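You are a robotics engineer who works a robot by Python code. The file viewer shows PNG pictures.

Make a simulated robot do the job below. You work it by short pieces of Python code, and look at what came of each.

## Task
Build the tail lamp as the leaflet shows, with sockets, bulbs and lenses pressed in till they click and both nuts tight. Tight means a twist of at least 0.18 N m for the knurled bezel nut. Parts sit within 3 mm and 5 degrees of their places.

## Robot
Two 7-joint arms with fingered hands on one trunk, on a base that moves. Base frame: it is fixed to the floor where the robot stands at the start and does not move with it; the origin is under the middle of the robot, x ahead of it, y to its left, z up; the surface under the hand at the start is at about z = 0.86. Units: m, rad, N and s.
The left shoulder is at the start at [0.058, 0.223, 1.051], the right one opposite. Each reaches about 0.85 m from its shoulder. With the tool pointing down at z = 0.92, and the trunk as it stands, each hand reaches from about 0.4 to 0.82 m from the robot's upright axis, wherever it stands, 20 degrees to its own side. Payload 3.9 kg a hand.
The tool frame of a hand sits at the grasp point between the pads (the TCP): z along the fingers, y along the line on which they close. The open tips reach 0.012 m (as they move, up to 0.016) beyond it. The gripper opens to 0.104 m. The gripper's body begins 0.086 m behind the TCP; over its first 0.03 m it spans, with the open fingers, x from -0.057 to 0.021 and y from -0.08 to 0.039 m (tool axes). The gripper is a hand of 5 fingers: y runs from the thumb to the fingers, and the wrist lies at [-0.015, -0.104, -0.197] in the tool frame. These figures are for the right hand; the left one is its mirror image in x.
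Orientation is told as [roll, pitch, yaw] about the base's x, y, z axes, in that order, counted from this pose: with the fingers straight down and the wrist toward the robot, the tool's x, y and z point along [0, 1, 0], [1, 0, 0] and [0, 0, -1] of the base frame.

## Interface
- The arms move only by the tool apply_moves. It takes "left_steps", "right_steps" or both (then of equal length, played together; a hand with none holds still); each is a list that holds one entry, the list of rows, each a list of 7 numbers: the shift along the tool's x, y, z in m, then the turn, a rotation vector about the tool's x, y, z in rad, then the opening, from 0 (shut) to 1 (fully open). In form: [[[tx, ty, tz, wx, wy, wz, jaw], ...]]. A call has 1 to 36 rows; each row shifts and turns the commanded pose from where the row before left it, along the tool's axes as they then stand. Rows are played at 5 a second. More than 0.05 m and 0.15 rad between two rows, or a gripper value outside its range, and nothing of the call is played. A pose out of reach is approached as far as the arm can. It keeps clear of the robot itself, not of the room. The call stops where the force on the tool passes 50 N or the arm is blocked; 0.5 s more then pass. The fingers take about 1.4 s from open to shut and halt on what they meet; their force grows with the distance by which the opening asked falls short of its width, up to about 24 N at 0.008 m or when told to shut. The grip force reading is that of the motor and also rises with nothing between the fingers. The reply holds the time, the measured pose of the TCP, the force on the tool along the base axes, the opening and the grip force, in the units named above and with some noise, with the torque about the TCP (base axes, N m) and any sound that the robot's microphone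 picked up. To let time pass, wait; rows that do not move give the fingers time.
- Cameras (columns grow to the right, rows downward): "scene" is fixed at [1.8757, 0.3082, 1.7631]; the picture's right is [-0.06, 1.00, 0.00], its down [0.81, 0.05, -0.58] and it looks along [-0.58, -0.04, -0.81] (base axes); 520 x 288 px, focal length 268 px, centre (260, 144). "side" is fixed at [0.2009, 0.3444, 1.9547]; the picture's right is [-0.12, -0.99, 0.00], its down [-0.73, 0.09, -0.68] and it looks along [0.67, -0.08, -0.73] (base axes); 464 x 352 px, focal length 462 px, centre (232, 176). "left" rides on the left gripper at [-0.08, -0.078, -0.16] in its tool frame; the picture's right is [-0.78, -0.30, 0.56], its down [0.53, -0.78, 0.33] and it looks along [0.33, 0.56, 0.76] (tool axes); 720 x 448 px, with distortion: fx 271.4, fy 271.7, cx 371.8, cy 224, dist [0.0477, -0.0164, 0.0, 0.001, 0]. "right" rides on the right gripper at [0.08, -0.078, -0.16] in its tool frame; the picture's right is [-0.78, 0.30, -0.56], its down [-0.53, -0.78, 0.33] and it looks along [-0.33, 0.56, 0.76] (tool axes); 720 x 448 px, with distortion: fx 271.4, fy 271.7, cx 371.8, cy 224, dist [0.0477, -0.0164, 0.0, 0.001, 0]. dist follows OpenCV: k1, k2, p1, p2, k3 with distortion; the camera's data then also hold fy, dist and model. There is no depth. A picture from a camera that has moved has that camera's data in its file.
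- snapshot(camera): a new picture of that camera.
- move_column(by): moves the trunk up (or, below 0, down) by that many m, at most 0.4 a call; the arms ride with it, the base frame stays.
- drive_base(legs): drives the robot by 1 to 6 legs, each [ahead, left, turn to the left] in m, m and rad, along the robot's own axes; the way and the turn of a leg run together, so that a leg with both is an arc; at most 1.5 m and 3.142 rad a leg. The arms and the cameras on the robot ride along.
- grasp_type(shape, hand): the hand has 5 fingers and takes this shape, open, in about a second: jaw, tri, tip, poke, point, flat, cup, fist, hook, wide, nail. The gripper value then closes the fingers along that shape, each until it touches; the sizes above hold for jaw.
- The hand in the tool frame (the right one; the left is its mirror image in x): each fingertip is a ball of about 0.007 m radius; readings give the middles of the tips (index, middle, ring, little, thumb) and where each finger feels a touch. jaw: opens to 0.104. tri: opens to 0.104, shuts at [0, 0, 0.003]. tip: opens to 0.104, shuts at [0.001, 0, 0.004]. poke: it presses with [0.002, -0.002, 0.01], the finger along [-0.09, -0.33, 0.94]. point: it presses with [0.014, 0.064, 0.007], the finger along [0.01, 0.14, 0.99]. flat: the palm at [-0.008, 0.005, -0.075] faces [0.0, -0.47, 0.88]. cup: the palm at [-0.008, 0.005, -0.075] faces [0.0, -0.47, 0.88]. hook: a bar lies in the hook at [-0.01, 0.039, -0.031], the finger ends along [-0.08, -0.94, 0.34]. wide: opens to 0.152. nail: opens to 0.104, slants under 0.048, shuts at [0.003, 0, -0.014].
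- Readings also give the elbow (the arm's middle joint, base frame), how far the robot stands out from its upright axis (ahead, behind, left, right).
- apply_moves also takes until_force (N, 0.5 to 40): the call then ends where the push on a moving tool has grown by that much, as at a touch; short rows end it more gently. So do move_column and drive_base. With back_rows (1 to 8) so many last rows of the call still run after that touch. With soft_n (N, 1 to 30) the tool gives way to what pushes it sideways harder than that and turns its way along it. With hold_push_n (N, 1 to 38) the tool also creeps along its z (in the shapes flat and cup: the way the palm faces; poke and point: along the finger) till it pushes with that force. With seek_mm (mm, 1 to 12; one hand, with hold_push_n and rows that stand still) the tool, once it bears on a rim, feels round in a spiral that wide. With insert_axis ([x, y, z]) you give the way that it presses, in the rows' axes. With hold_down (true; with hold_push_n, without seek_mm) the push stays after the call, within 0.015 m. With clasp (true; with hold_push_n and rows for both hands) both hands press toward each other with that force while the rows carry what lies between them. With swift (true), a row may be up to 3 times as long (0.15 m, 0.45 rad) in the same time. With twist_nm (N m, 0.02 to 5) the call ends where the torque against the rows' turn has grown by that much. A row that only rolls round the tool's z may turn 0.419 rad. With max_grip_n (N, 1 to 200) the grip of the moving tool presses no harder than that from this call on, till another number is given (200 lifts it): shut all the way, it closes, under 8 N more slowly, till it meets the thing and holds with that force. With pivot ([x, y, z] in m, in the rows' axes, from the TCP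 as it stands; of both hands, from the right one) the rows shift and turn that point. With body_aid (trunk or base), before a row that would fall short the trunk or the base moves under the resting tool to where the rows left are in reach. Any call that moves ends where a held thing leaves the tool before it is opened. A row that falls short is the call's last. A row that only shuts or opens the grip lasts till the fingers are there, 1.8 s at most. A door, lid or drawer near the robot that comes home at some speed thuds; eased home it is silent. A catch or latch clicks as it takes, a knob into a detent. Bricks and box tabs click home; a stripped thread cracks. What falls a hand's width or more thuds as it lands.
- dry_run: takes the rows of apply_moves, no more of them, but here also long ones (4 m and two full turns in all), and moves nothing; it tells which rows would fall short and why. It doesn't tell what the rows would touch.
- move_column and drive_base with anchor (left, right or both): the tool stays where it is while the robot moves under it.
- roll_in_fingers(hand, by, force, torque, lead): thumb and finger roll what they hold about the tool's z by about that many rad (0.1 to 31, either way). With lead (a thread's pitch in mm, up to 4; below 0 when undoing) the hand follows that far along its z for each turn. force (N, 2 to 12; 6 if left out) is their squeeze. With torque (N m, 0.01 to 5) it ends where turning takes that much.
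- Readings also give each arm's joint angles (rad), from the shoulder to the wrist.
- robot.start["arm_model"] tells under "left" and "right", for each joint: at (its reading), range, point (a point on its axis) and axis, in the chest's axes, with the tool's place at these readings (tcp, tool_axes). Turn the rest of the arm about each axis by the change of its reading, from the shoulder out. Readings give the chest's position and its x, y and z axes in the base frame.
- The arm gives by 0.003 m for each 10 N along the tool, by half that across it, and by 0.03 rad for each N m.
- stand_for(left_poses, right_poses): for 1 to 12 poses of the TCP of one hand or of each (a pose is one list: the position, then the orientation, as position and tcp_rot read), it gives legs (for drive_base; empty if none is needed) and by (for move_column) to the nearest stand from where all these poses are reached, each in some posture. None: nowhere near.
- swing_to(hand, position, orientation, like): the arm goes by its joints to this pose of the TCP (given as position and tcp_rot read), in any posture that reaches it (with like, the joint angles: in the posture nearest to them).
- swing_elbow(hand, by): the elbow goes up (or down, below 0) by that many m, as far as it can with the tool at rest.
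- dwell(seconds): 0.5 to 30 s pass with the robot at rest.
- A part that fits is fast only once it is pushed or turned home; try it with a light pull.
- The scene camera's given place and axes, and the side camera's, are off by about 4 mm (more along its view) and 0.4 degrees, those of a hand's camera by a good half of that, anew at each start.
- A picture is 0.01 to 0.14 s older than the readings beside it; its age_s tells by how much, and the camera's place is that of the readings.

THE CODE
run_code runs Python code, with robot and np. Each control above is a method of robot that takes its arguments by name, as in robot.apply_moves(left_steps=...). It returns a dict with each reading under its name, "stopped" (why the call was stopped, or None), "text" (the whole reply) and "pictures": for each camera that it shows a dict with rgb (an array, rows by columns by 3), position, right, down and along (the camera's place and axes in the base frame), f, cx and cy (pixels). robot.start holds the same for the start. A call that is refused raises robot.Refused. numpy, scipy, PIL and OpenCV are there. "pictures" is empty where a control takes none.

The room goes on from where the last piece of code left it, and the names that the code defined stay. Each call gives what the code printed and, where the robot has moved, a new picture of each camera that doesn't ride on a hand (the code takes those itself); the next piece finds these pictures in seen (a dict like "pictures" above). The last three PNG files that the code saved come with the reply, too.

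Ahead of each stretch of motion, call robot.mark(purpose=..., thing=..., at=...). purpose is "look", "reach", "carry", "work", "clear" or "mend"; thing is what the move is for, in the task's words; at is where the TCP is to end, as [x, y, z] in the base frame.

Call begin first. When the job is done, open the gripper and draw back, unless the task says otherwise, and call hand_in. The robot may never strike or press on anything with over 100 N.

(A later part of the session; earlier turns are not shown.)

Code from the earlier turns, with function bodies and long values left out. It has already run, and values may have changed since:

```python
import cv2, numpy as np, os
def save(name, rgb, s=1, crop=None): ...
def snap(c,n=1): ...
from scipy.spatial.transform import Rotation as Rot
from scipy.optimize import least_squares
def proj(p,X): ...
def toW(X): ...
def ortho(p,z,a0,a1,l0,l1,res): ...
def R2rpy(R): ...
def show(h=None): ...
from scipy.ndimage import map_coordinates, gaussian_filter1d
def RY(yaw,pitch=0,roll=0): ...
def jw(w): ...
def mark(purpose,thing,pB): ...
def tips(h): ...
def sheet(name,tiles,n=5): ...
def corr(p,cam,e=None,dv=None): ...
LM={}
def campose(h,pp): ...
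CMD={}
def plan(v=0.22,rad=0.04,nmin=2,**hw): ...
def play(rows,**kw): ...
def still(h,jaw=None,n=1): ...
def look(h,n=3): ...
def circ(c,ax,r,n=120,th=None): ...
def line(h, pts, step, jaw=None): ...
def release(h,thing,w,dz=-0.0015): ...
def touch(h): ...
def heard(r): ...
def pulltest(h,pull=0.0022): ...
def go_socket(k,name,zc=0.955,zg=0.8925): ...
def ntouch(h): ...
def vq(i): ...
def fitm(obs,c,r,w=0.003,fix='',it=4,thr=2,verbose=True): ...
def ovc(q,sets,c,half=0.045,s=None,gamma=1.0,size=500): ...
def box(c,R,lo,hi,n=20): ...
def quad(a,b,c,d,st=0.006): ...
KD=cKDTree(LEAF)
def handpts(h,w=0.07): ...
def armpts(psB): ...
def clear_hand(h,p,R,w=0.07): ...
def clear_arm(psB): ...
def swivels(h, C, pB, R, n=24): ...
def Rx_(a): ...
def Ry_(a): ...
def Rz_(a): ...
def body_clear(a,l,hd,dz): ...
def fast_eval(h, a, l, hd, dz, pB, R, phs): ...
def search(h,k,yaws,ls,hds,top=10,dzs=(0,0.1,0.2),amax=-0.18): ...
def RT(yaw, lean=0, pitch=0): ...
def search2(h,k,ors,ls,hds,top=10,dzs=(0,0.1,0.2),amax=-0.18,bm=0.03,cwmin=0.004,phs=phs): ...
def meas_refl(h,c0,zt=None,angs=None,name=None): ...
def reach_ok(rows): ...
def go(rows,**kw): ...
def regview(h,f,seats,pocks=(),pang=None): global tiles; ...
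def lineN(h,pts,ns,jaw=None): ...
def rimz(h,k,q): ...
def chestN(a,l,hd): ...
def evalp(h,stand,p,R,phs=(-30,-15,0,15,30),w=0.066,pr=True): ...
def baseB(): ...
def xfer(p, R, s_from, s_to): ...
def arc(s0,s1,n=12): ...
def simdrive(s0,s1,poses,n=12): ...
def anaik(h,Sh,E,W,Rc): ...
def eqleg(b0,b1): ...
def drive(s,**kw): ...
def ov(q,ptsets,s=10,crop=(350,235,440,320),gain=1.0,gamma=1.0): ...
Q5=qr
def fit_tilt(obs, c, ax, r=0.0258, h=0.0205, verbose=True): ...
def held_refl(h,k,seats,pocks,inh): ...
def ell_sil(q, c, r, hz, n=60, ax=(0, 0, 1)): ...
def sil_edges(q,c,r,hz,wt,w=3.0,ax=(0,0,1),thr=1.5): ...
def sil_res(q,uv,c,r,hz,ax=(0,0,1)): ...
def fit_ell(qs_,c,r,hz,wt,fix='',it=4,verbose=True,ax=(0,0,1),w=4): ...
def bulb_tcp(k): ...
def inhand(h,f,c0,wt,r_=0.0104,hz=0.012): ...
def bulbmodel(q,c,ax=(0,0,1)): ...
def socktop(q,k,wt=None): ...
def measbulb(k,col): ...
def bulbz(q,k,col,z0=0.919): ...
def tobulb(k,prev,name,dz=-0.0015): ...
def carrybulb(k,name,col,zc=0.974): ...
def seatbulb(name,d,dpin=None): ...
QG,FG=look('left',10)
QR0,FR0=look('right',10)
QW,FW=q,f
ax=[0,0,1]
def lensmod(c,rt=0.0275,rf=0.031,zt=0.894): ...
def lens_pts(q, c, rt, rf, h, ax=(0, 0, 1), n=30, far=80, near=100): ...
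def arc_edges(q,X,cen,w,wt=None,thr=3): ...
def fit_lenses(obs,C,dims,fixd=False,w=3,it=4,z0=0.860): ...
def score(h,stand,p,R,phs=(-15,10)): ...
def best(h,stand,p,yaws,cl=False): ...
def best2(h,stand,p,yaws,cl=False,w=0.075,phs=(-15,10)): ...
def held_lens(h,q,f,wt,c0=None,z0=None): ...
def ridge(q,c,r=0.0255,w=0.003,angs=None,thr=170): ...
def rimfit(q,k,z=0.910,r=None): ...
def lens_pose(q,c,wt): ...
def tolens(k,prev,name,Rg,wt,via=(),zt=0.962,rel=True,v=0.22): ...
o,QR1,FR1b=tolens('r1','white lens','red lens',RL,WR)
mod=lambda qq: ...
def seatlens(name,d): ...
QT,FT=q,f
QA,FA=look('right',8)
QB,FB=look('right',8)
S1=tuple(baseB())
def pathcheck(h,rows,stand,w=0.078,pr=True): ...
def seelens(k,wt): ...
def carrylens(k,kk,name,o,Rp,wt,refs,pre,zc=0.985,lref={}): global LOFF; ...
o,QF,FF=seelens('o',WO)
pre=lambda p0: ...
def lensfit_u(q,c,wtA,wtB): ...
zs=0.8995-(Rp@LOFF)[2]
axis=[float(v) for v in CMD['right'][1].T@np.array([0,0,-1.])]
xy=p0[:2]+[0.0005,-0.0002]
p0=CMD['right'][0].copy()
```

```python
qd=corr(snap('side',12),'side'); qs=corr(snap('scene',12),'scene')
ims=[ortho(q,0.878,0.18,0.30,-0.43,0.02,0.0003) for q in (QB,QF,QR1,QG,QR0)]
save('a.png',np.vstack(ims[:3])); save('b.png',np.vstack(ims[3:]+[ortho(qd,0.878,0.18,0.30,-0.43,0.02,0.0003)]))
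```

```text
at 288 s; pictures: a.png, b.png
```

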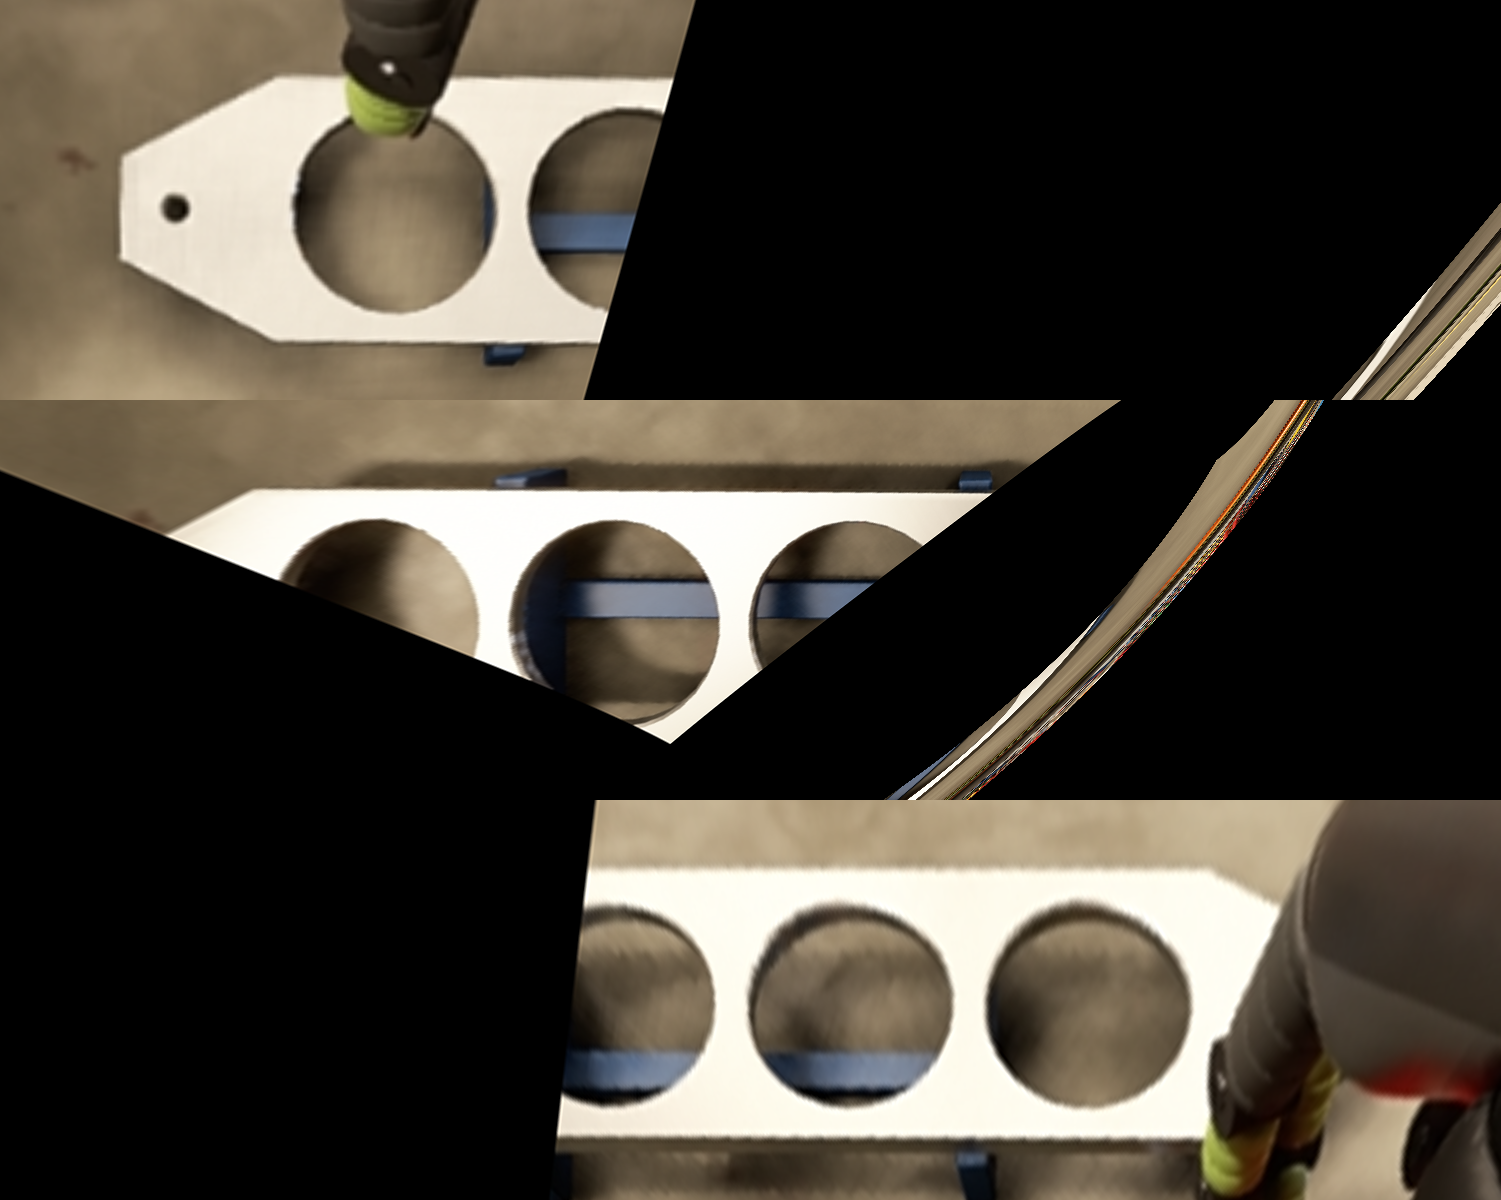

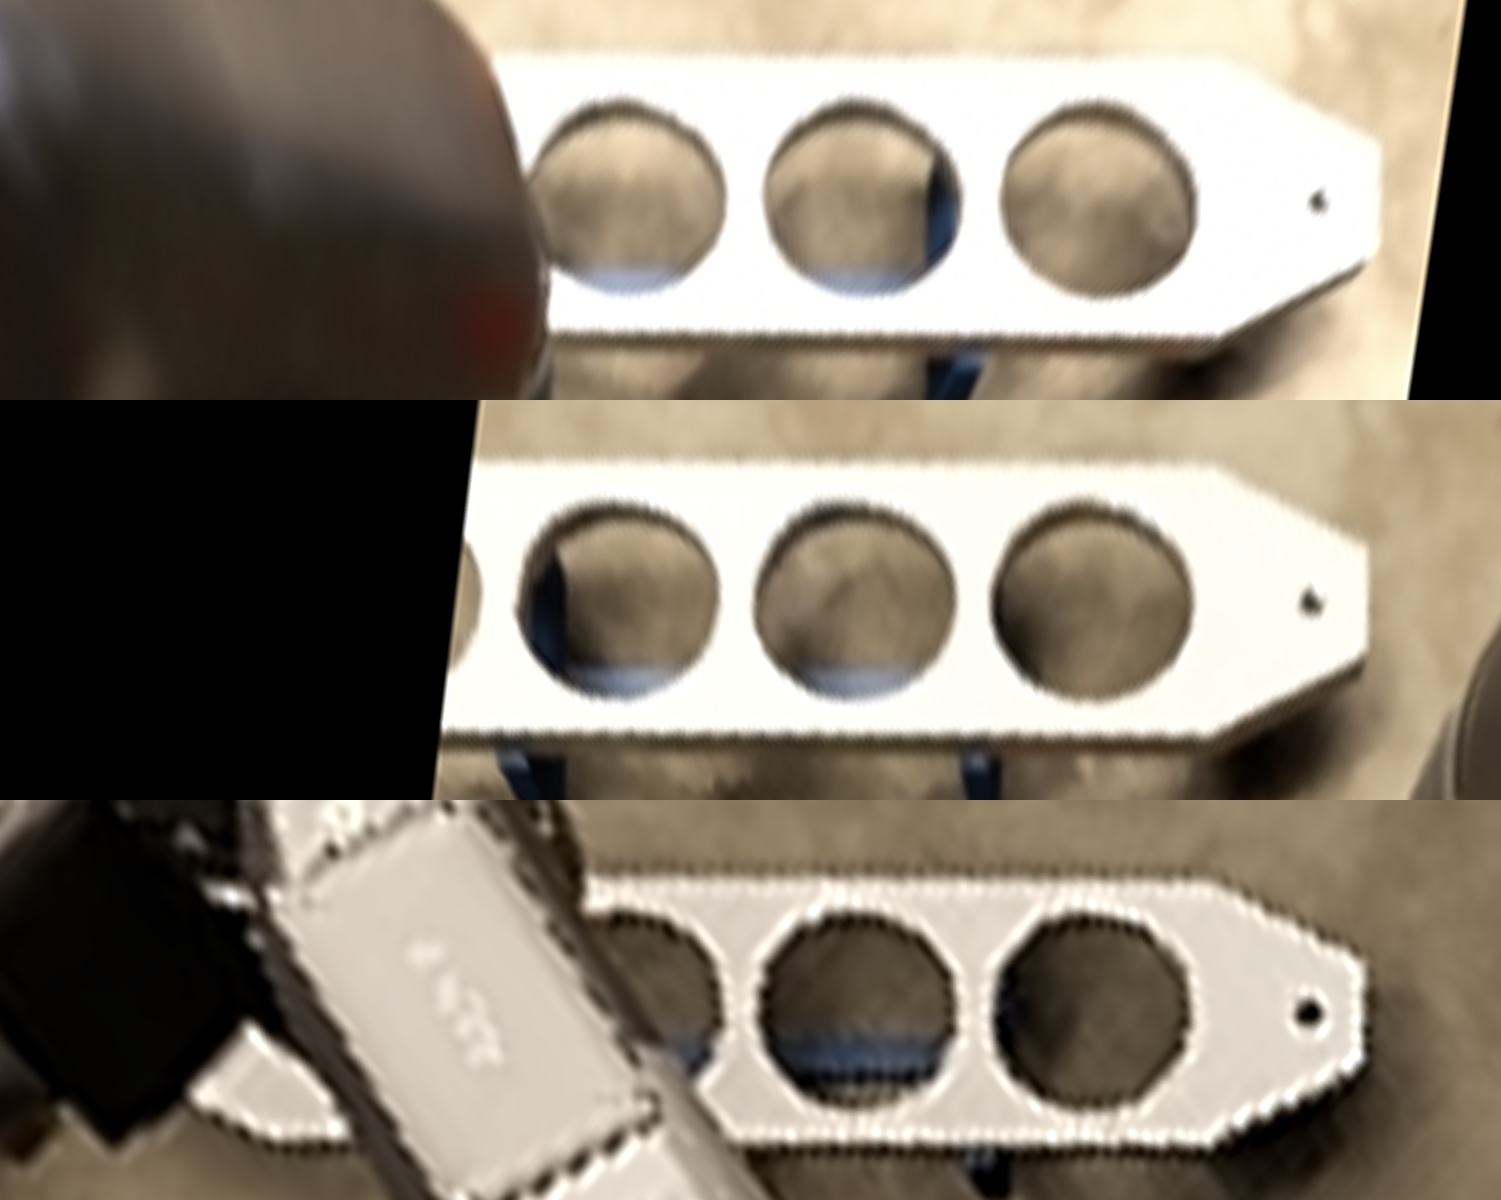

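```python
def bez_outline(hw=0.040,rh=0.0307,L=0.186,ew=0.0155,ts=0.140,step=0.004):
    # local points (a,l) on the top face's edges, with normals pointing out of the material
    P=[];N=[]
    poly=np.array([(hw,-ts),(hw,ts),(ew,L),(-ew,L),(-hw,ts),(-hw,-ts),(-ew,-L),(ew,-L)])
    for i in range(8):
        a_,b_=poly[i],poly[(i+1)%8]; n=[70,12,6,12,70,12,6,12][i]; t=(np.arange(n)+1)/(n+1); d=(b_-a_)/np.linalg.norm(b_-a_)
        P.append(a_+t[:,None]*(b_-a_)); N.append(np.tile([d[1],-d[0]],(n,1)))
    th=np.linspace(0,2*np.pi,40,endpoint=False); u=np.stack([np.cos(th),np.sin(th)],-1)
    for l_ in (-0.105,-0.035,0.035,0.105): P.append([0,l_]+rh*u); N.append(-u)
    return np.vstack(P),np.vstack(N)
def bez_world(x,P):
    # x: a,l,z,yaw,tilt about a,tilt about l
    R=Rot.from_rotvec([x[4],x[5],0]).as_matrix()@Rz_(x[3]); return x[:3]+np.c_[P,np.zeros(len(P))]@R.T
def bez_edges(q,x,dims,w,bright=150,thr=8):
    P,N=bez_outline(*dims); X=bez_world(x,P); W=toW(X); d=W-q['position']; d/=np.linalg.norm(d,axis=1,keepdims=True); vis=d@q['along']>0.5
    uv=proj(q,W); tg=proj(q,toW(bez_world(x,P+0.0005*np.c_[-N[:,1],N[:,0]])))-uv; nn=np.c_[tg[:,1],-tg[:,0]]; nn/=np.linalg.norm(nn,axis=1,keepdims=True)
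    nn*=np.sign(np.sum((proj(q,toW(bez_world(x,P+0.0005*N)))-uv)*nn,1))[:,None]
    t=np.arange(-w,w+1e-6,0.1); Pp=uv[:,None]+t[None,:,None]*nn[:,None]-0.5; img=q['rgb'].astype(np.float32)[...,2]; H,Wd=img.shape
    Pp=np.nan_to_num(np.clip(Pp,-50,1000)); S=map_coordinates(img,[Pp[...,1],Pp[...,0]],order=1,mode='nearest'); G=-gaussian_filter1d(S,5,axis=1,order=1,mode='nearest')*10
    k=G.argmax(1); ok=vis&(k>1)&(k<len(t)-2)&(G.max(1)>thr)&(S.max(1)>bright)&(uv[:,0]>4)&(uv[:,0]<Wd-4)&(uv[:,1]>4)&(uv[:,1]<H-4)
    return Pp[np.arange(len(k)),k]+0.5,nn,ok
def fit_bezel(views,x,dims,free=(0,1,2,3),fd=(),w=4,it=4,prior=None,bright=150,verbose=True,thr=8):
    x=np.array(x,float); dims=np.array(dims,float); free=list(free); fd=list(fd); x00=x.copy()
    for _ in range(it):
        E=[(q,sg,bez_edges(q,x,dims,w*ws,bright,thr)) for q,sg,ws in views]
        def un(v): xx=x.copy(); xx[free]=v[:len(free)]; dd=dims.copy(); dd[fd]=v[len(free):]; return xx,dd
        def f(v):
            xx,dd=un(v); W=toW(bez_world(xx,bez_outline(*dd)[0]))
            r=[np.sum((proj(q,W[ok])-uv[ok])*nn[ok],1)/sg for q,sg,(uv,nn,ok) in E if ok.any()]
            if prior is not None: r.append((xx-x00)/np.array(prior)*0.3)
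            return np.concatenate(r)
        s=least_squares(f,np.r_[x[free],dims[fd]],loss='cauchy',f_scale=0.5,x_scale=0.001); x,dims=un(s.x); w=max(1.8,w*0.65)
    if verbose: print('bezel',x[:3],np.degrees(x[3:]).round(2),dims,'med',np.median(np.abs(s.fun)).round(2),[int(e[2][2].sum()) for e in E])
    return x,dims
BD=[0.040,0.0307,0.186,0.0155,0.140]
x0=[0.237,-0.2005,0.8805,0,0,0]
V=[(QB,1,2),(QF,2,3),(QR1,1,2),(QG,1,1),(QR0,1,1),(QW,1,1),(QT,1,1),(QA,1,1),(Q5,1,2),(qd,0.7,0.6)]
BZ,BD2=fit_bezel(V,x0,BD,fd=(0,1,2,3,4))
for v in V: fit_bezel([v],BZ,BD2,free=(0,1,3))
P_,N_=bez_outline(*BD2)
sheet('a.png',[ov(q,[bez_world(BZ,P_)],1,(0,0,720,448)) for q in (QB,QF,QR1,QA)],2)
```

```text
bezel [ 0.2346 -0.2024  0.8817] [-0.4  0.   0. ] [0.0395 0.03   0.1861 0.0153 0.1398] med 0.3 [130, 127, 201, 248, 263, 279, 123, 243, 60, 245]
bezel [ 0.2352 -0.2027  0.8817] [-0.4  0.   0. ] [0.0395 0.03   0.1861 0.0153 0.1398] med 0.4 [130]
bezel [ 0.234  -0.2024  0.8817] [-0.39  0.    0.  ] [0.0395 0.03   0.1861 0.0153 0.1398] med 0.25 [126]
bezel [ 0.2344 -0.2016  0.8817] [-0.18  0.    0.  ] [0.0395 0.03   0.1861 0.0153 0.1398] med 0.2 [201]
bezel [ 0.2348 -0.2022  0.8817] [-0.55  0.    0.  ] [0.0395 0.03   0.1861 0.0153 0.1398] med 0.4 [248]
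bezel [ 0.2342 -0.2027  0.8817] [-0.33  0.    0.  ] [0.0395 0.03   0.1861 0.0153 0.1398] med 0.1 [264]
bezel [ 0.2344 -0.2024  0.8817] [-0.23  0.    0.  ] [0.0395 0.03   0.1861 0.0153 0.1398] med 0.4 [279]
bezel [ 0.2346 -0.2023  0.8817] [-0.27  0.    0.  ] [0.0395 0.03   0.1861 0.0153 0.1398] med 0.1 [123]
bezel [ 0.2349 -0.2023  0.8817] [-0.17  0.    0.  ] [0.0395 0.03   0.1861 0.0153 0.1398] med 0.1 [243]
bezel [ 0.2345 -0.2028  0.8817] [-0.51  0.    0.  ] [0.0395 0.03   0.1861 0.0153 0.1398] med 0.2 [60]
bezel [ 0.234  -0.2035  0.8817] [-0.3  0.   0. ] [0.0395 0.03   0.1861 0.0153 0.1398] med 0.17 [243]
at 288 s; pictures: a.png
```

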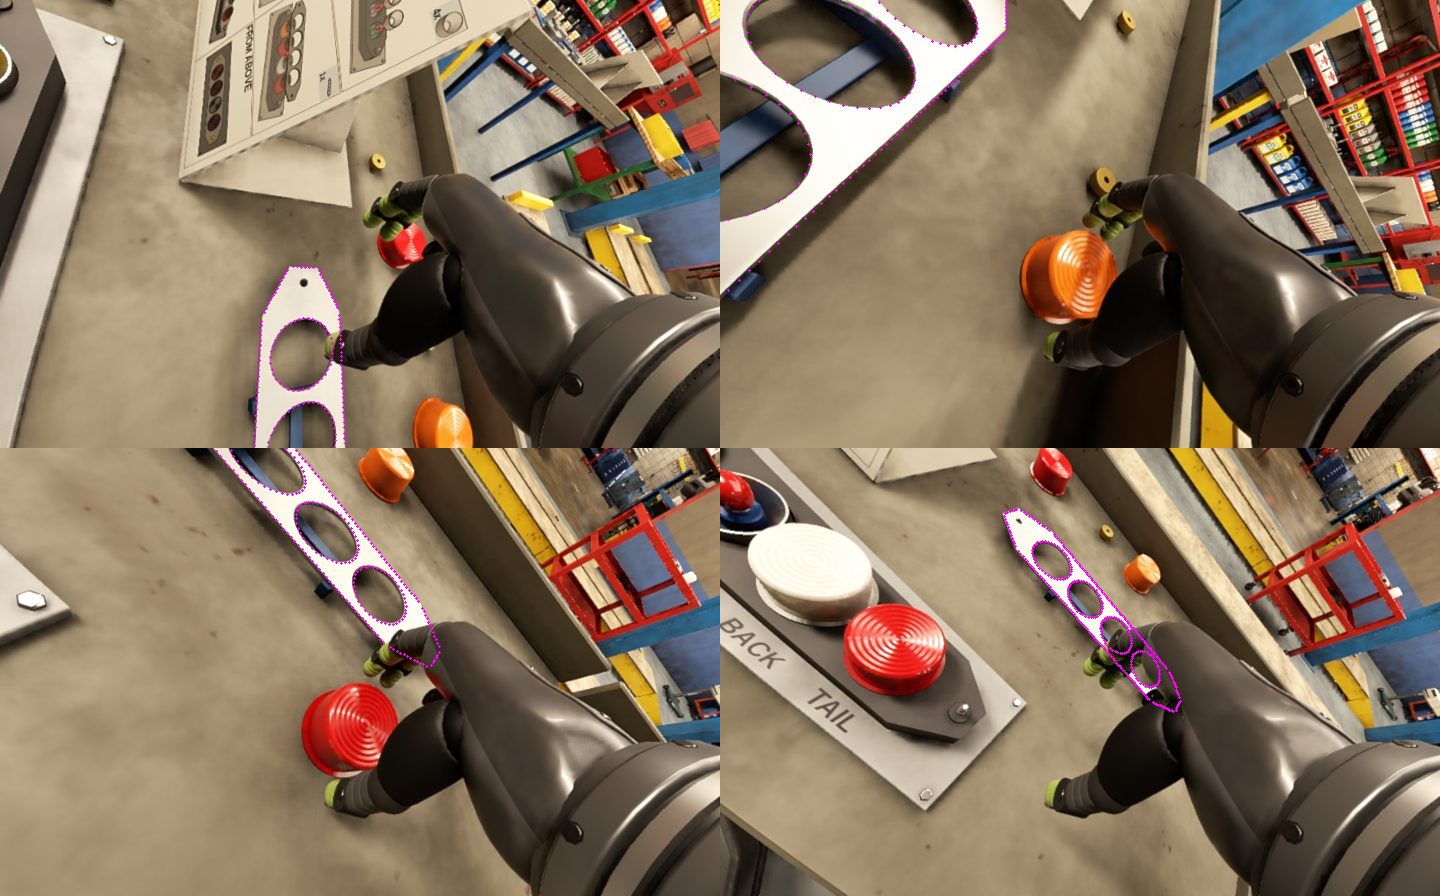

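```python
BZ[3]=np.radians(-0.3); BD=[0.0393,0.0302,0.186,0.0153,0.1398]
HC=np.mean([LM['ring_'+k][:2] for k in 'ybwg'],0); HY=-np.degrees(np.arctan2(LM['ring_y'][0]-LM['ring_g'][0],LM['ring_y'][1]-LM['ring_g'][1])); print(HC,HY)
Rz0=RY(-0.3); tb=np.r_[BZ[:2]+[0.0005,0],0.8838]
p0=CMD['right'][0].copy()
rowsA=plan(right=[(np.r_[p0[:2],0.972],None,jw(0.08)),((0.09,-0.01,0.972),RT(32,-4),None),(tb+[0,0,0.06],Rz0,jw(0.096)),(tb,Rz0,None)],v=0.22,rad=0.035)
pathcheck('right',rowsA,S1,0.09); print(reach_ok(rowsA))
sv=CMD['right']; CMD['right']=(tb,Rz0)
hovb=np.r_[HC,0.947]
rowsB=plan(right=[(tb+[0,0,0.075],None,None),((0.09,-0.10,0.965),RY(8),None),(np.r_[HC,0.962],RY(HY),None),(hovb,RY(HY),None)],v=0.15,rad=0.05)
def bezcheck(rows,stand):
    P,R=CMD['right']; P=P.copy(); Pl,_=bez_outline(*BD)
    for x in rows['right']:
        P=P+R@np.array(x[:3]); R=R@Rot.from_rotvec(x[3:6]).as_matrix(); X=P+np.c_[Pl[:,1],Pl[:,0],np.full(len(Pl),0.004)]@R.T
        sw=swivels('right',chestN(*stand),P,R,(0,15,30,45))
        print(P.round(3),int(np.degrees(R2rpy(R))[2]),'bezel-leaf',int(KD.query(X)[0].min()*1000),[round(float(s[2]),2) for s in sw],[round(float(s[3][3][2]),2) for s in sw])
bezcheck(rowsB,S1); CMD['right']=sv
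rr=robot.dry_run(right_steps=[rowsA['right']+rowsB['right']][:36]) if len(rowsA['right'])+len(rowsB['right'])<=36 else None
print(len(rowsA['right']),len(rowsB['right']),None if rr is None else rr['text'][:600])
```

```text
[-0.0038 -0.0009] -0.3089384084722103
[-0.003  0.105  0.936] 45 hand 97 wall 411 arm [117, 155, 155] [0.29, 0.45, 0.63]
[-0.001  0.102  0.957] 45 hand 105 wall 410 arm [128, 173, 173] [0.26, 0.43, 0.62]
[0.015 0.082 0.972] 43 hand 97 wall 394 arm [135, 173, 173] [0.23, 0.41, 0.58]
[0.042 0.049 0.972] 39 hand 72 wall 364 arm [134, 173, 173] [0.22, 0.4, 0.49]
[0.07  0.015 0.972] 35 hand 51 wall 334 arm [133, 173, 173] [0.22, 0.4, 0.42]
[ 0.097 -0.019  0.97 ] 30 hand 50 wall 305 arm [131, 173, 173] [0.22, 0.36, 0.36]
[ 0.123 -0.054  0.966] 24 hand 78 wall 276 arm [128, 173, 173] [0.23, 0.33, 0.33]
[ 0.149 -0.089  0.96 ] 18 hand 119 wall 247 arm [125, 173, 173] [0.24, 0.3, 0.3]
[ 0.175 -0.123  0.955] 12 hand 164 wall 220 arm [122, 173, 173] [0.26, 0.3, 0.28]
[ 0.201 -0.158  0.95 ] 7 hand 180 wall 193 arm [119, 169, 169] [0.28, 0.31, 0.28]
[ 0.225 -0.19   0.942] 1 hand 181 wall 168 arm [115, 161, 161] [0.31, 0.34, 0.34]
[ 0.235 -0.202  0.916] 0 hand 179 wall 158 arm [101, 134, 134] [0.36, 0.36, 0.28]
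[ 0.235 -0.202  0.892] 0 hand 174 wall 157 arm [88, 111, 111] [0.38, 0.38, 0.12]
[ 0.235 -0.202  0.884] 0 hand 173 wall 157 arm [84, 103, 103] [0.39, 0.39, 0.15]
True
[ 0.235 -0.202  0.889] 0 bezel-leaf 114 [0.38, 0.35, 0.33, 0.34] [1.12, 1.19, 1.25, 1.3]
[ 0.235 -0.202  0.905] 0 bezel-leaf 109 [0.37, 0.28, 0.37, 0.32] [1.13, 1.2, 1.26, 1.31]
[ 0.233 -0.201  0.928] 0 bezel-leaf 101 [0.35, 0.2, 0.35, 0.3] [1.14, 1.21, 1.28, 1.33]
[ 0.225 -0.195  0.947] 0 bezel-leaf 88 [0.33, 0.27, 0.33, 0.27] [1.15, 1.22, 1.29, 1.34]
[ 0.21  -0.185  0.958] 1 bezel-leaf 70 [0.29, 0.28, 0.29, 0.25] [1.16, 1.23, 1.3, 1.35]
[ 0.189 -0.17   0.961] 2 bezel-leaf 53 [0.25, 0.25, 0.25, 0.21] [1.16, 1.23, 1.3, 1.36]
[ 0.166 -0.154  0.962] 3 bezel-leaf 38 [0.22, 0.22, 0.22, 0.17] [1.16, 1.23, 1.3, 1.36]
[ 0.143 -0.137  0.963] 4 bezel-leaf 37 [0.19, 0.19, 0.19, 0.12] [1.16, 1.24, 1.3, 1.36]
[ 0.12  -0.121  0.964] 6 bezel-leaf 49 [0.17, 0.17, 0.15, 0.07] [1.16, 1.24, 1.3, 1.36]
[ 0.098 -0.103  0.964] 7 bezel-leaf 60 [0.15, 0.17, 0.17, -0.01] [1.16, 1.24, 1.3, 1.36]
[ 0.077 -0.085  0.964] 6 bezel-leaf 69 [0.09, 0.18, 0.18, 0.08] [1.16, 1.24, 1.3, 1.36]
[ 0.057 -0.065  0.964] 5 bezel-leaf 81 [0.04, 0.22, 0.22, 0.17] [1.16, 1.24, 1.3, 1.36]
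[ 0.037 -0.045  0.963] 3 bezel-leaf 93 [-0.0, 0.22, 0.28, 0.23] [1.16, 1.23, 1.3, 1.36]
[ 0.018 -0.024  0.963] 1 bezel-leaf 106 [-0.03, 0.19, 0.34, 0.29] [1.16, 1.23, 1.3, 1.35]
[ 0.001 -0.006  0.961] 0 bezel-leaf 117 [-0.05, 0.16, 0.39, 0.34] [1.16, 1.23, 1.29, 1.35]
[-0.004 -0.001  0.952] 0 bezel-leaf 116 [-0.05, 0.17, 0.4, 0.33] [1.16, 1.23, 1.29, 1.34]
[-0.004 -0.001  0.947] 0 bezel-leaf 113 [-0.04, 0.17, 0.4, 0.33] [1.15, 1.22, 1.29, 1.34]
14 17 every row is in reach
right fingertips at the last pose, as now bent (base frame): [[1.103, 0.177, 0.943], [1.088, 0.167, 0.943], [1.055, 0.188, 1.013], [1.045, 0.181, 1.018], [1.06, 0.227, 0.944]]
at 288 s; pictures: scene, side
```

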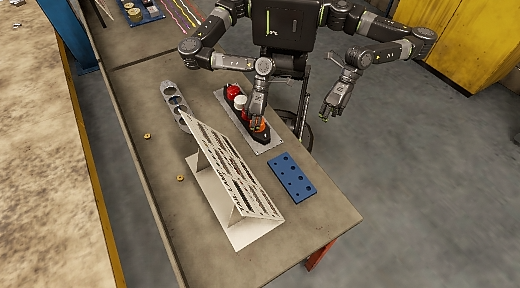

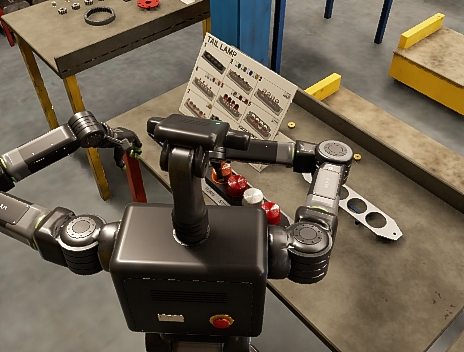

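```python
r=play({'right':release('right','amber lens',0.072,dz=-0.002)})
p0=CMD['right'][0].copy(); mark('reach','bezel',tb)
rowsA=plan(right=[(np.r_[p0[:2],0.972],None,jw(0.08)),((0.085,-0.015,0.972),RT(32,-4),None),(tb+[0,0,0.06],Rz0,jw(0.097)),(tb,Rz0,None)],v=0.22,rad=0.035)
r=go(rowsA); show('right'); tips('right')
q,f=look('right',10); QJ,FJ=q,f
x,_=fit_bezel([(q,1,2)],BZ,BD,free=(0,1,2,3)); pT,RT_=campose('right',f); print(pT,RT_.T@(x[:3]-pT))
x,_=fit_bezel([(q,1,2)],BZ,BD,free=(0,1,3)); print(RT_.T@(x[:3]-pT))
save('a.png',ov(q,[bez_world(x,bez_outline(*BD)[0])],2,(0,0,720,448)))
```

```text
cmd right [-0.0035  0.1046  0.9259] [-6.93 -0.01 45.98] cmd-read mm [-1.1  0.6  0.5] n 12 rms 1.48
cmd right [ 0.2353 -0.2023  0.8841] [ 0.02 -0.03 -0.29] cmd-read mm [-0.8  1.5 -3.2] n 12 rms 0.89
right p [ 0.236  -0.2038  0.8873] rpy [ 0.1 -0.1 -0.3] F [ 0.2 -0.6  0.9] M [ 0.04 -0.    0.  ] w 0.0963 gf 0.1 q [1.157, 1.354, -1.363, 2.136, 0.709, -1.47, 1.686] elb [ 0.119 -0.516  1.135]
t 293.0 base [-0.3431 -0.2226] 46.2 chest z 1.169 stopped None
right [[0.0094, 0.0558, 0.004], [-0.0091, 0.0563, 0.0038], [-0.0251, -0.0071, -0.0558], [-0.036, -0.008, -0.0618], [0.0001, -0.0556, 0.0024]]
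bezel [ 0.2349 -0.2017  0.8807] [-0.3  0.   0. ] [0.0393 0.0302 0.186  0.0153 0.1398] med 0.2 [240]
[ 0.2352 -0.2026  0.8852] [ 0.0008 -0.0003  0.0045]
bezel [ 0.2347 -0.2022  0.8817] [-0.27  0.    0.  ] [0.0393 0.0302 0.186  0.0153 0.1398] med 0.5 [240]
[ 0.0003 -0.0005  0.0034]
at 293 s; pictures: scene, side, a.png
```

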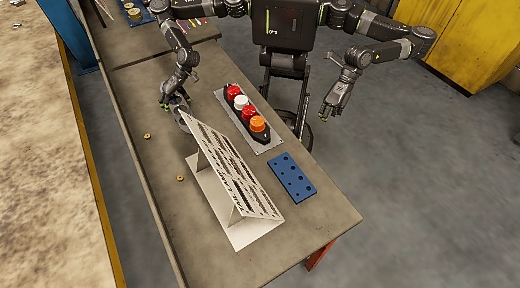

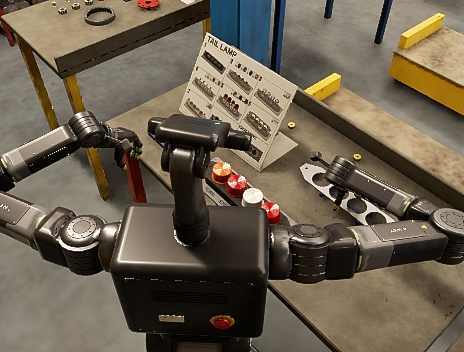

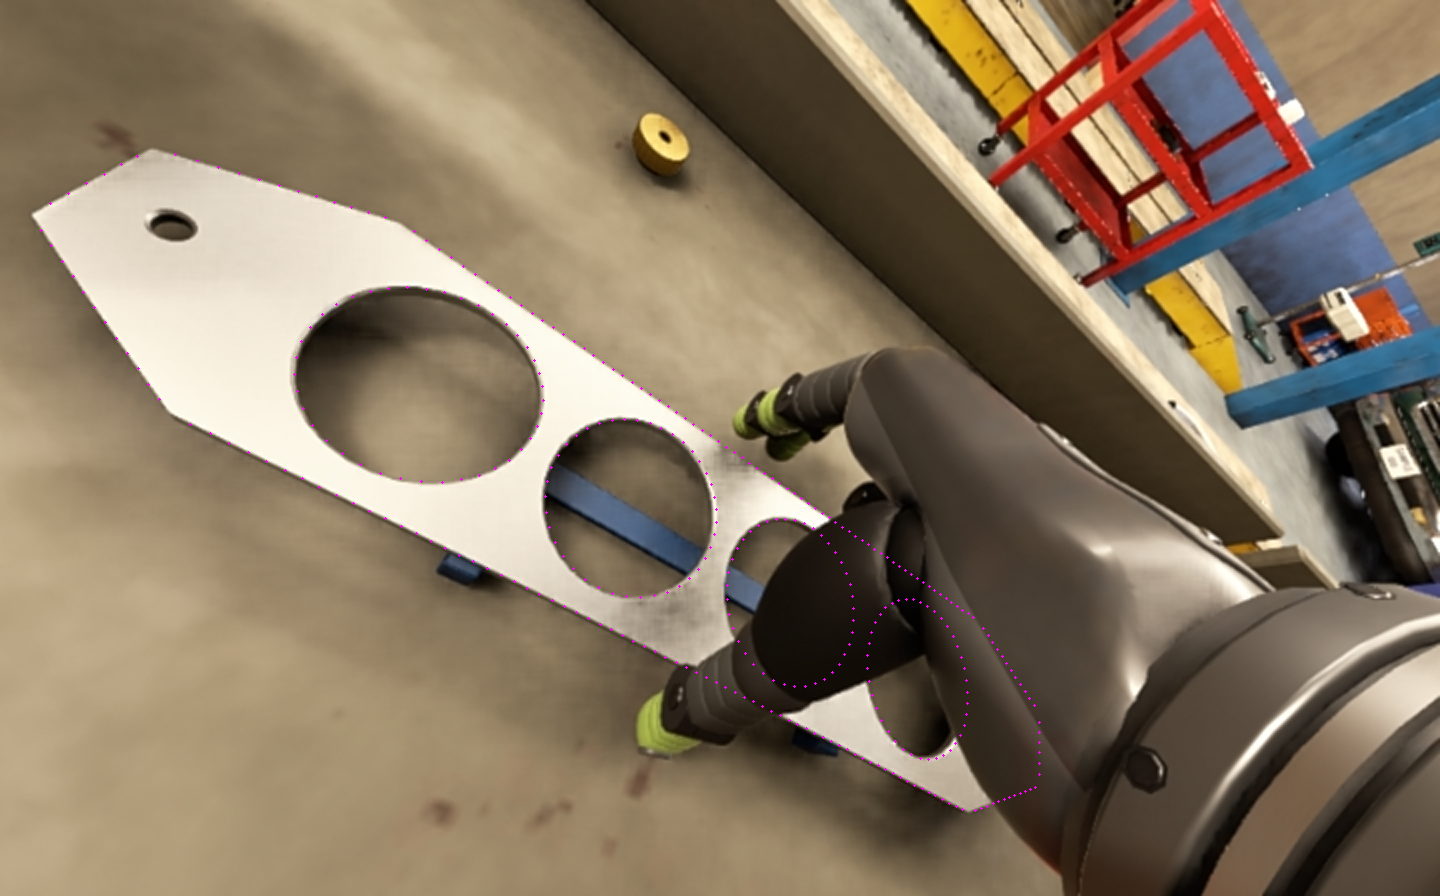

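```python
r=play({'right':[[0.0006,-0.0003,0.0023,0,0,0,jw(0.086)]]}); show('right'); tips('right')
def bez_in_hand(x0,n=8,free=(0,1,2,3,4,5),w=4):
    q,f=look('right',n); x,_=fit_bezel([(q,1,2)],x0,BD,free=free,w=w); pT,RT_=campose('right',f); print('TCP',pT,'bezel in hand',RT_.T@(x[:3]-pT),'hand rpy',np.degrees(R2rpy(RT_)).round(2)); return q,f,x
q,f,x=bez_in_hand(BZ,free=(0,1,2,3)); q,f,x=bez_in_hand(BZ)
```

```text
cmd right [ 0.2352 -0.2017  0.8819] [ 0.01 -0.04 -0.27] cmd-read mm [-0.5  1.3  0.4] n 12 rms 0.95
right p [ 0.2357 -0.203   0.8815] rpy [ 0.1 -0.1 -0.3] F [ 1.   0.3 -0.4] M [ 0.01 -0.01 -0.01] w 0.0852 gf 0.0 q [1.152, 1.349, -1.365, 2.135, 0.702, -1.466, 1.691] elb [ 0.117 -0.519  1.13 ]
t 293.7 base [-0.3431 -0.2226] 46.2 chest z 1.169 stopped None
right [[0.0073, 0.0491, 0.0041], [-0.0092, 0.0499, 0.0037], [-0.0251, -0.0071, -0.0558], [-0.036, -0.008, -0.0618], [0.0007, -0.0479, 0.0034]]
bezel [ 0.2351 -0.2017  0.8796] [-0.27  0.    0.  ] [0.0393 0.0302 0.186  0.0153 0.1398] med 0.2 [232]
TCP [ 0.2349 -0.202   0.8823] bezel in hand [0.0003 0.0002 0.0026] hand rpy [ 0.09 -0.08 -0.23]
bezel [ 0.2351 -0.2017  0.8797] [-0.27 -0.01  0.11] [0.0393 0.0302 0.186  0.0153 0.1398] med 0.2 [233]
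TCP [ 0.2349 -0.202   0.8823] bezel in hand [0.0003 0.0002 0.0026] hand rpy [ 0.09 -0.08 -0.23]
at 294 s; pictures: scene, side
```

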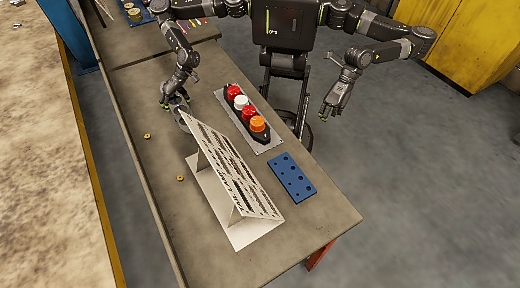

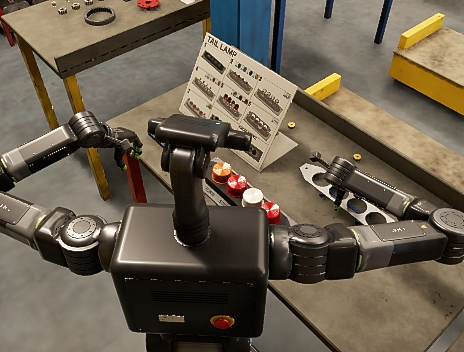

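```python
r=play({'right':still('right',0.0,1)+still('right',0.0,2)},max_grip_n=18); show('right'); tips('right')
q,f,x=bez_in_hand(x)
save('a.png',ov(q,[bez_world(x,bez_outline(*BD)[0])],4,(260,170,500,400)))
```

```text
> left_mean force: [-0.04, -0.13, 0.09]
   > right_mean force: [-0.03, -0.09, 0.02]
   > right_touch: [[0.0074, 0.0403, 0.0042], [-0.0091, 0.0405, 0.0048], -, -, [0.0003, -0.0375, 0.0029]]
cmd right [ 0.2352 -0.2018  0.882 ] [ 0.01 -0.02 -0.29] cmd-read mm [-0.9  1.3  0.4] n 12 rms 0.87
right p [ 0.236  -0.203   0.8816] rpy [ 0.1 -0.1 -0.3] F [1.1 1.1 0.6] M [0.01 0.05 0.02] w 0.0737 gf 18.6 q [1.152, 1.349, -1.365, 2.135, 0.703, -1.466, 1.689] elb [ 0.117 -0.519  1.13 ]
t 295.4 base [-0.3431 -0.2226] 46.2 chest z 1.169 stopped None
right [[0.0083, 0.0439, 0.0044], [-0.0086, 0.0433, 0.0041], [-0.0255, -0.0063, -0.0636], [-0.0365, -0.0081, -0.0691], [-0.0003, -0.0431, 0.0023]]
bezel [ 0.2355 -0.202   0.8804] [-0.22  0.    0.04] [0.0393 0.0302 0.186  0.0153 0.1398] med 0.18 [220]
TCP [ 0.2351 -0.202   0.8823] bezel in hand [0.     0.0004 0.0019] hand rpy [ 0.1  -0.06 -0.25]
at 295 s; pictures: scene, side, a.png
```

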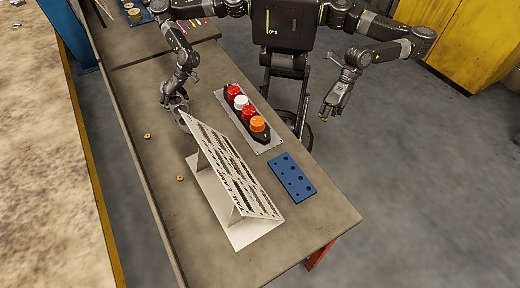

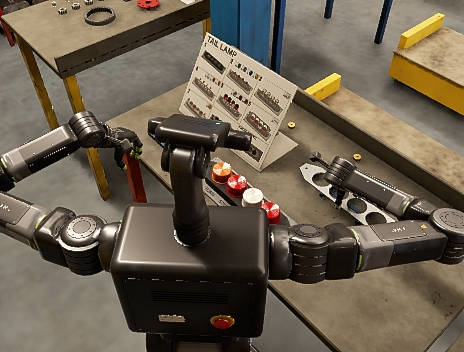

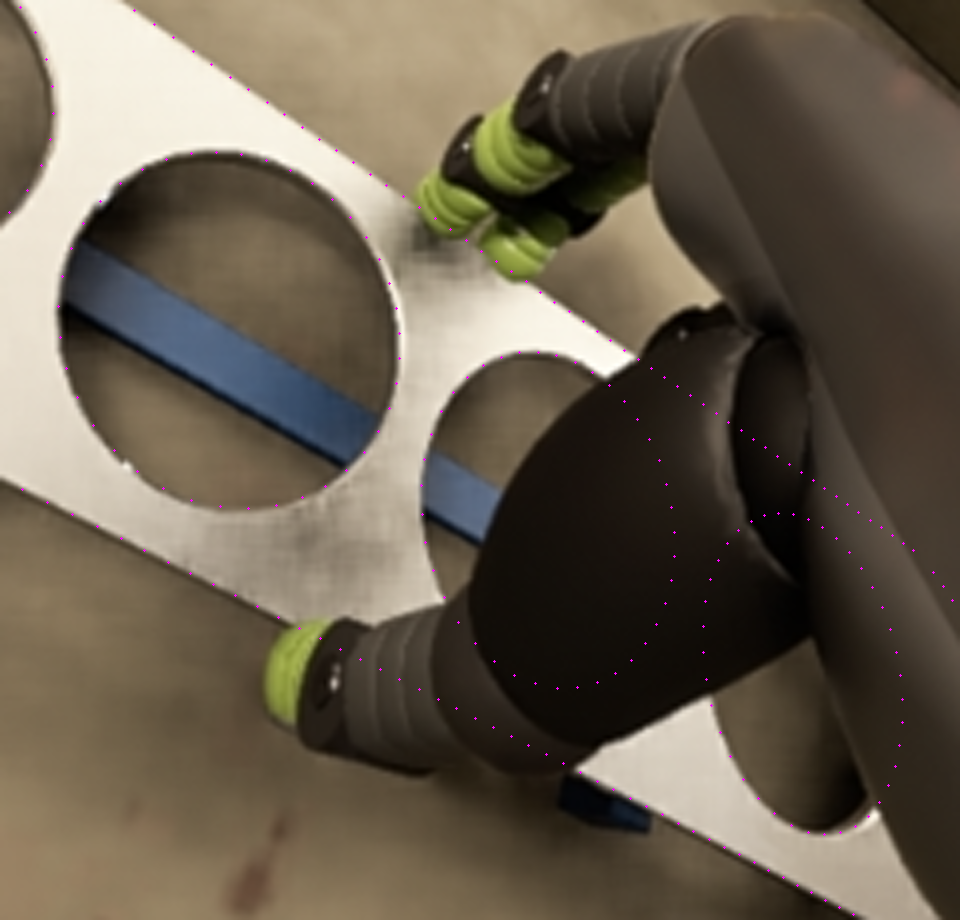

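```python
p0=CMD['right'][0].copy(); mark('carry','bezel',hovb)
xg=x.copy()
r=go({'right':lineN('right',[p0+[0,0,0.004],p0+[0,0,0.016],p0+[0,0,0.036],p0+[0,0,0.048]],[1,1,1,1])}); show('right'); tips('right')
q,f,x=bez_in_hand(xg+[0,0,0.048,0,0,0],w=6)
save('a.png',ov(q,[bez_world(x,bez_outline(*BD)[0])],2,(0,0,720,448)))
```

```text
> right_touch: [[0.0089, 0.0401, 0.0044], [-0.0089, 0.0397, 0.0036], -, -, [-0.0005, -0.0378, 0.0034]]
cmd right [ 0.2351 -0.2018  0.9298] [ 0.   -0.04 -0.3 ] cmd-read mm [ 0.6 -0.6 -1.8] n 12 rms 0.87
right p [ 0.2345 -0.2013  0.9316] rpy [ 0.1 -0.1 -0.3] F [-0.4 -0.4 -2.9] M [ 0.02 -0.    0.02] w 0.0738 gf 18.0 q [1.227, 1.374, -1.286, 2.168, 0.806, -1.557, 1.616] elb [ 0.115 -0.519  1.141]
t 296.6 base [-0.3431 -0.2226] 46.2 chest z 1.169 stopped None
right [[0.0083, 0.0439, 0.0044], [-0.0086, 0.0433, 0.0041], [-0.0245, -0.0049, -0.0647], [-0.0358, -0.0066, -0.0697], [-0.0003, -0.0431, 0.0023]]
bezel [ 0.2351 -0.2018  0.9285] [-0.26 -0.31 -0.07] [0.0393 0.0302 0.186  0.0153 0.1398] med 0.2 [226]
TCP [ 0.2347 -0.2017  0.9306] bezel in hand [-0.0001  0.0004  0.0021] hand rpy [ 0.09 -0.14 -0.21]
at 297 s; pictures: scene, side, a.png
```

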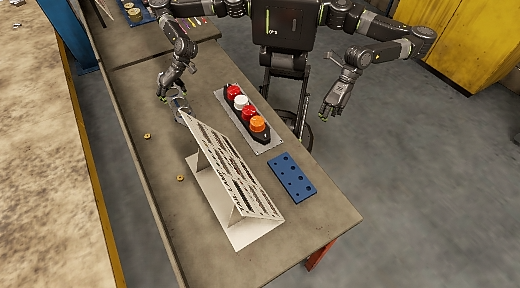

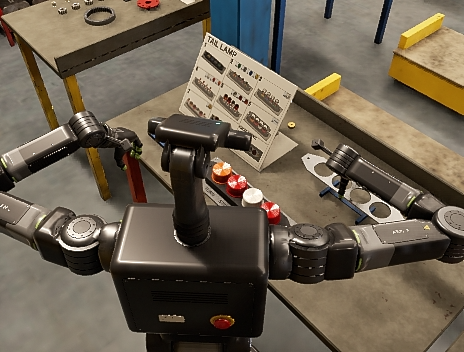

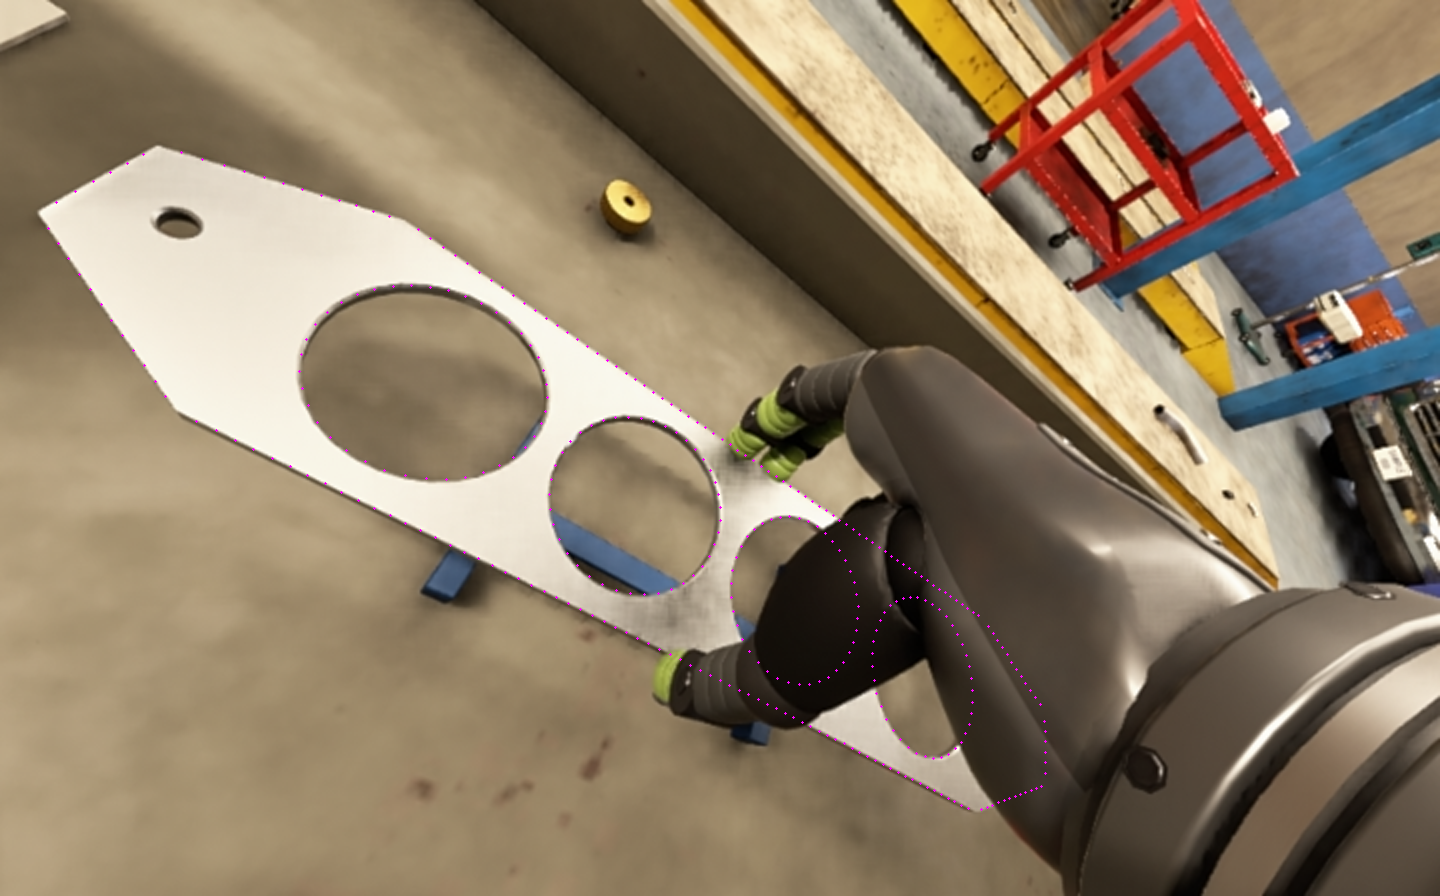

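```python
p0=CMD['right'][0].copy()
hovb=np.r_[HC+[-0.0004,0],0.946]
rowsB=plan(right=[(p0+[-0.02,0.008,0.03],None,None),((0.09,-0.108,0.965),RY(11),None),(np.r_[hovb[:2],0.962],RY(HY),None),(hovb,RY(HY),None)],v=0.14,rad=0.05)
bezcheck(rowsB,S1)
r=go(rowsB); show('right'); tips('right')
q,f,x=bez_in_hand(np.r_[hovb+[0.0004,0,-0.002],np.radians([-0.3,-0.3,0])],w=6)
save('a.png',ov(q,[bez_world(x,bez_outline(*BD)[0])]+[circ(np.r_[LM['ring_'+k][:2],0.9329],ax,0.0291,60) for k in 'ybwg'],2,(0,0,720,448)))
```

```text
[ 0.233 -0.201  0.934] 0 bezel-leaf 99 [0.35, 0.18, 0.35, 0.3] [1.15, 1.22, 1.28, 1.34]
[ 0.224 -0.197  0.945] 0 bezel-leaf 90 [0.32, 0.27, 0.32, 0.28] [1.15, 1.22, 1.29, 1.34]
[ 0.209 -0.189  0.956] 0 bezel-leaf 74 [0.28, 0.28, 0.28, 0.25] [1.16, 1.23, 1.3, 1.35]
[ 0.188 -0.175  0.961] 2 bezel-leaf 59 [0.24, 0.24, 0.24, 0.22] [1.16, 1.23, 1.3, 1.36]
[ 0.167 -0.161  0.962] 4 bezel-leaf 45 [0.2, 0.2, 0.2, 0.18] [1.16, 1.24, 1.3, 1.36]
[ 0.145 -0.146  0.963] 6 bezel-leaf 43 [0.17, 0.17, 0.17, 0.15] [1.16, 1.24, 1.3, 1.36]
[ 0.124 -0.131  0.964] 7 bezel-leaf 55 [0.15, 0.15, 0.1, 0.1] [1.16, 1.24, 1.31, 1.36]
[ 0.103 -0.115  0.964] 9 bezel-leaf 65 [0.13, 0.13, 0.13, 0.05] [1.16, 1.24, 1.31, 1.36]
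[ 0.084 -0.098  0.964] 10 bezel-leaf 74 [0.14, 0.14, 0.14, 0.02] [1.16, 1.24, 1.31, 1.36]
[ 0.066 -0.08   0.964] 8 bezel-leaf 81 [0.08, 0.17, 0.17, 0.11] [1.16, 1.24, 1.3, 1.36]
[ 0.048 -0.061  0.964] 5 bezel-leaf 90 [0.03, 0.22, 0.22, 0.19] [1.16, 1.24, 1.3, 1.36]
[ 0.031 -0.041  0.963] 3 bezel-leaf 99 [-0.01, 0.22, 0.28, 0.25] [1.16, 1.23, 1.3, 1.36]
[ 0.014 -0.021  0.963] 1 bezel-leaf 110 [-0.04, 0.18, 0.34, 0.3] [1.16, 1.23, 1.3, 1.35]
[-0.001 -0.005  0.96 ] 0 bezel-leaf 118 [-0.06, 0.16, 0.39, 0.34] [1.16, 1.23, 1.29, 1.35]
[-0.004 -0.001  0.951] 0 bezel-leaf 115 [-0.05, 0.17, 0.4, 0.33] [1.16, 1.22, 1.29, 1.34]
[-0.004 -0.001  0.946] 0 bezel-leaf 113 [-0.04, 0.17, 0.4, 0.33] [1.15, 1.22, 1.28, 1.34]
   > right_touch: [[0.0077, 0.0399, 0.0032], [-0.0087, 0.0399, 0.0045], -, -, [-0.0003, -0.0378, 0.0025]]
cmd right [-0.0044 -0.0008  0.946 ] [-0.    0.01 -0.34] cmd-read mm [-1.1  1.   1.6] n 12 rms 0.87
right p [-0.0033 -0.0018  0.9444] rpy [-0.2  0.2 -0.1] F [ 0.2 -0.2 -2.1] M [-0.01  0.01  0.03] w 0.0737 gf 18.1 q [1.868, 0.353, -1.885, 2.112, 1.295, -1.791, 2.532] elb [ 0.115 -0.201  1.235]
t 301.0 base [-0.3431 -0.2226] 46.2 chest z 1.1642 stopped None
right [[0.0083, 0.0439, 0.0044], [-0.0086, 0.0433, 0.0041], [-0.0245, -0.0049, -0.0647], [-0.0358, -0.0066, -0.0697], [-0.0003, -0.0431, 0.0023]]
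bezel [-0.0042 -0.0012  0.9433] [ 0.04 -0.47  0.29] [0.0393 0.0302 0.186  0.0153 0.1398] med 0.21 [215]
TCP [-0.0045 -0.001   0.9456] bezel in hand [-0.0002  0.0004  0.0023] hand rpy [-0.25  0.18 -0.03]
at 301 s; pictures: scene, side, a.png
```

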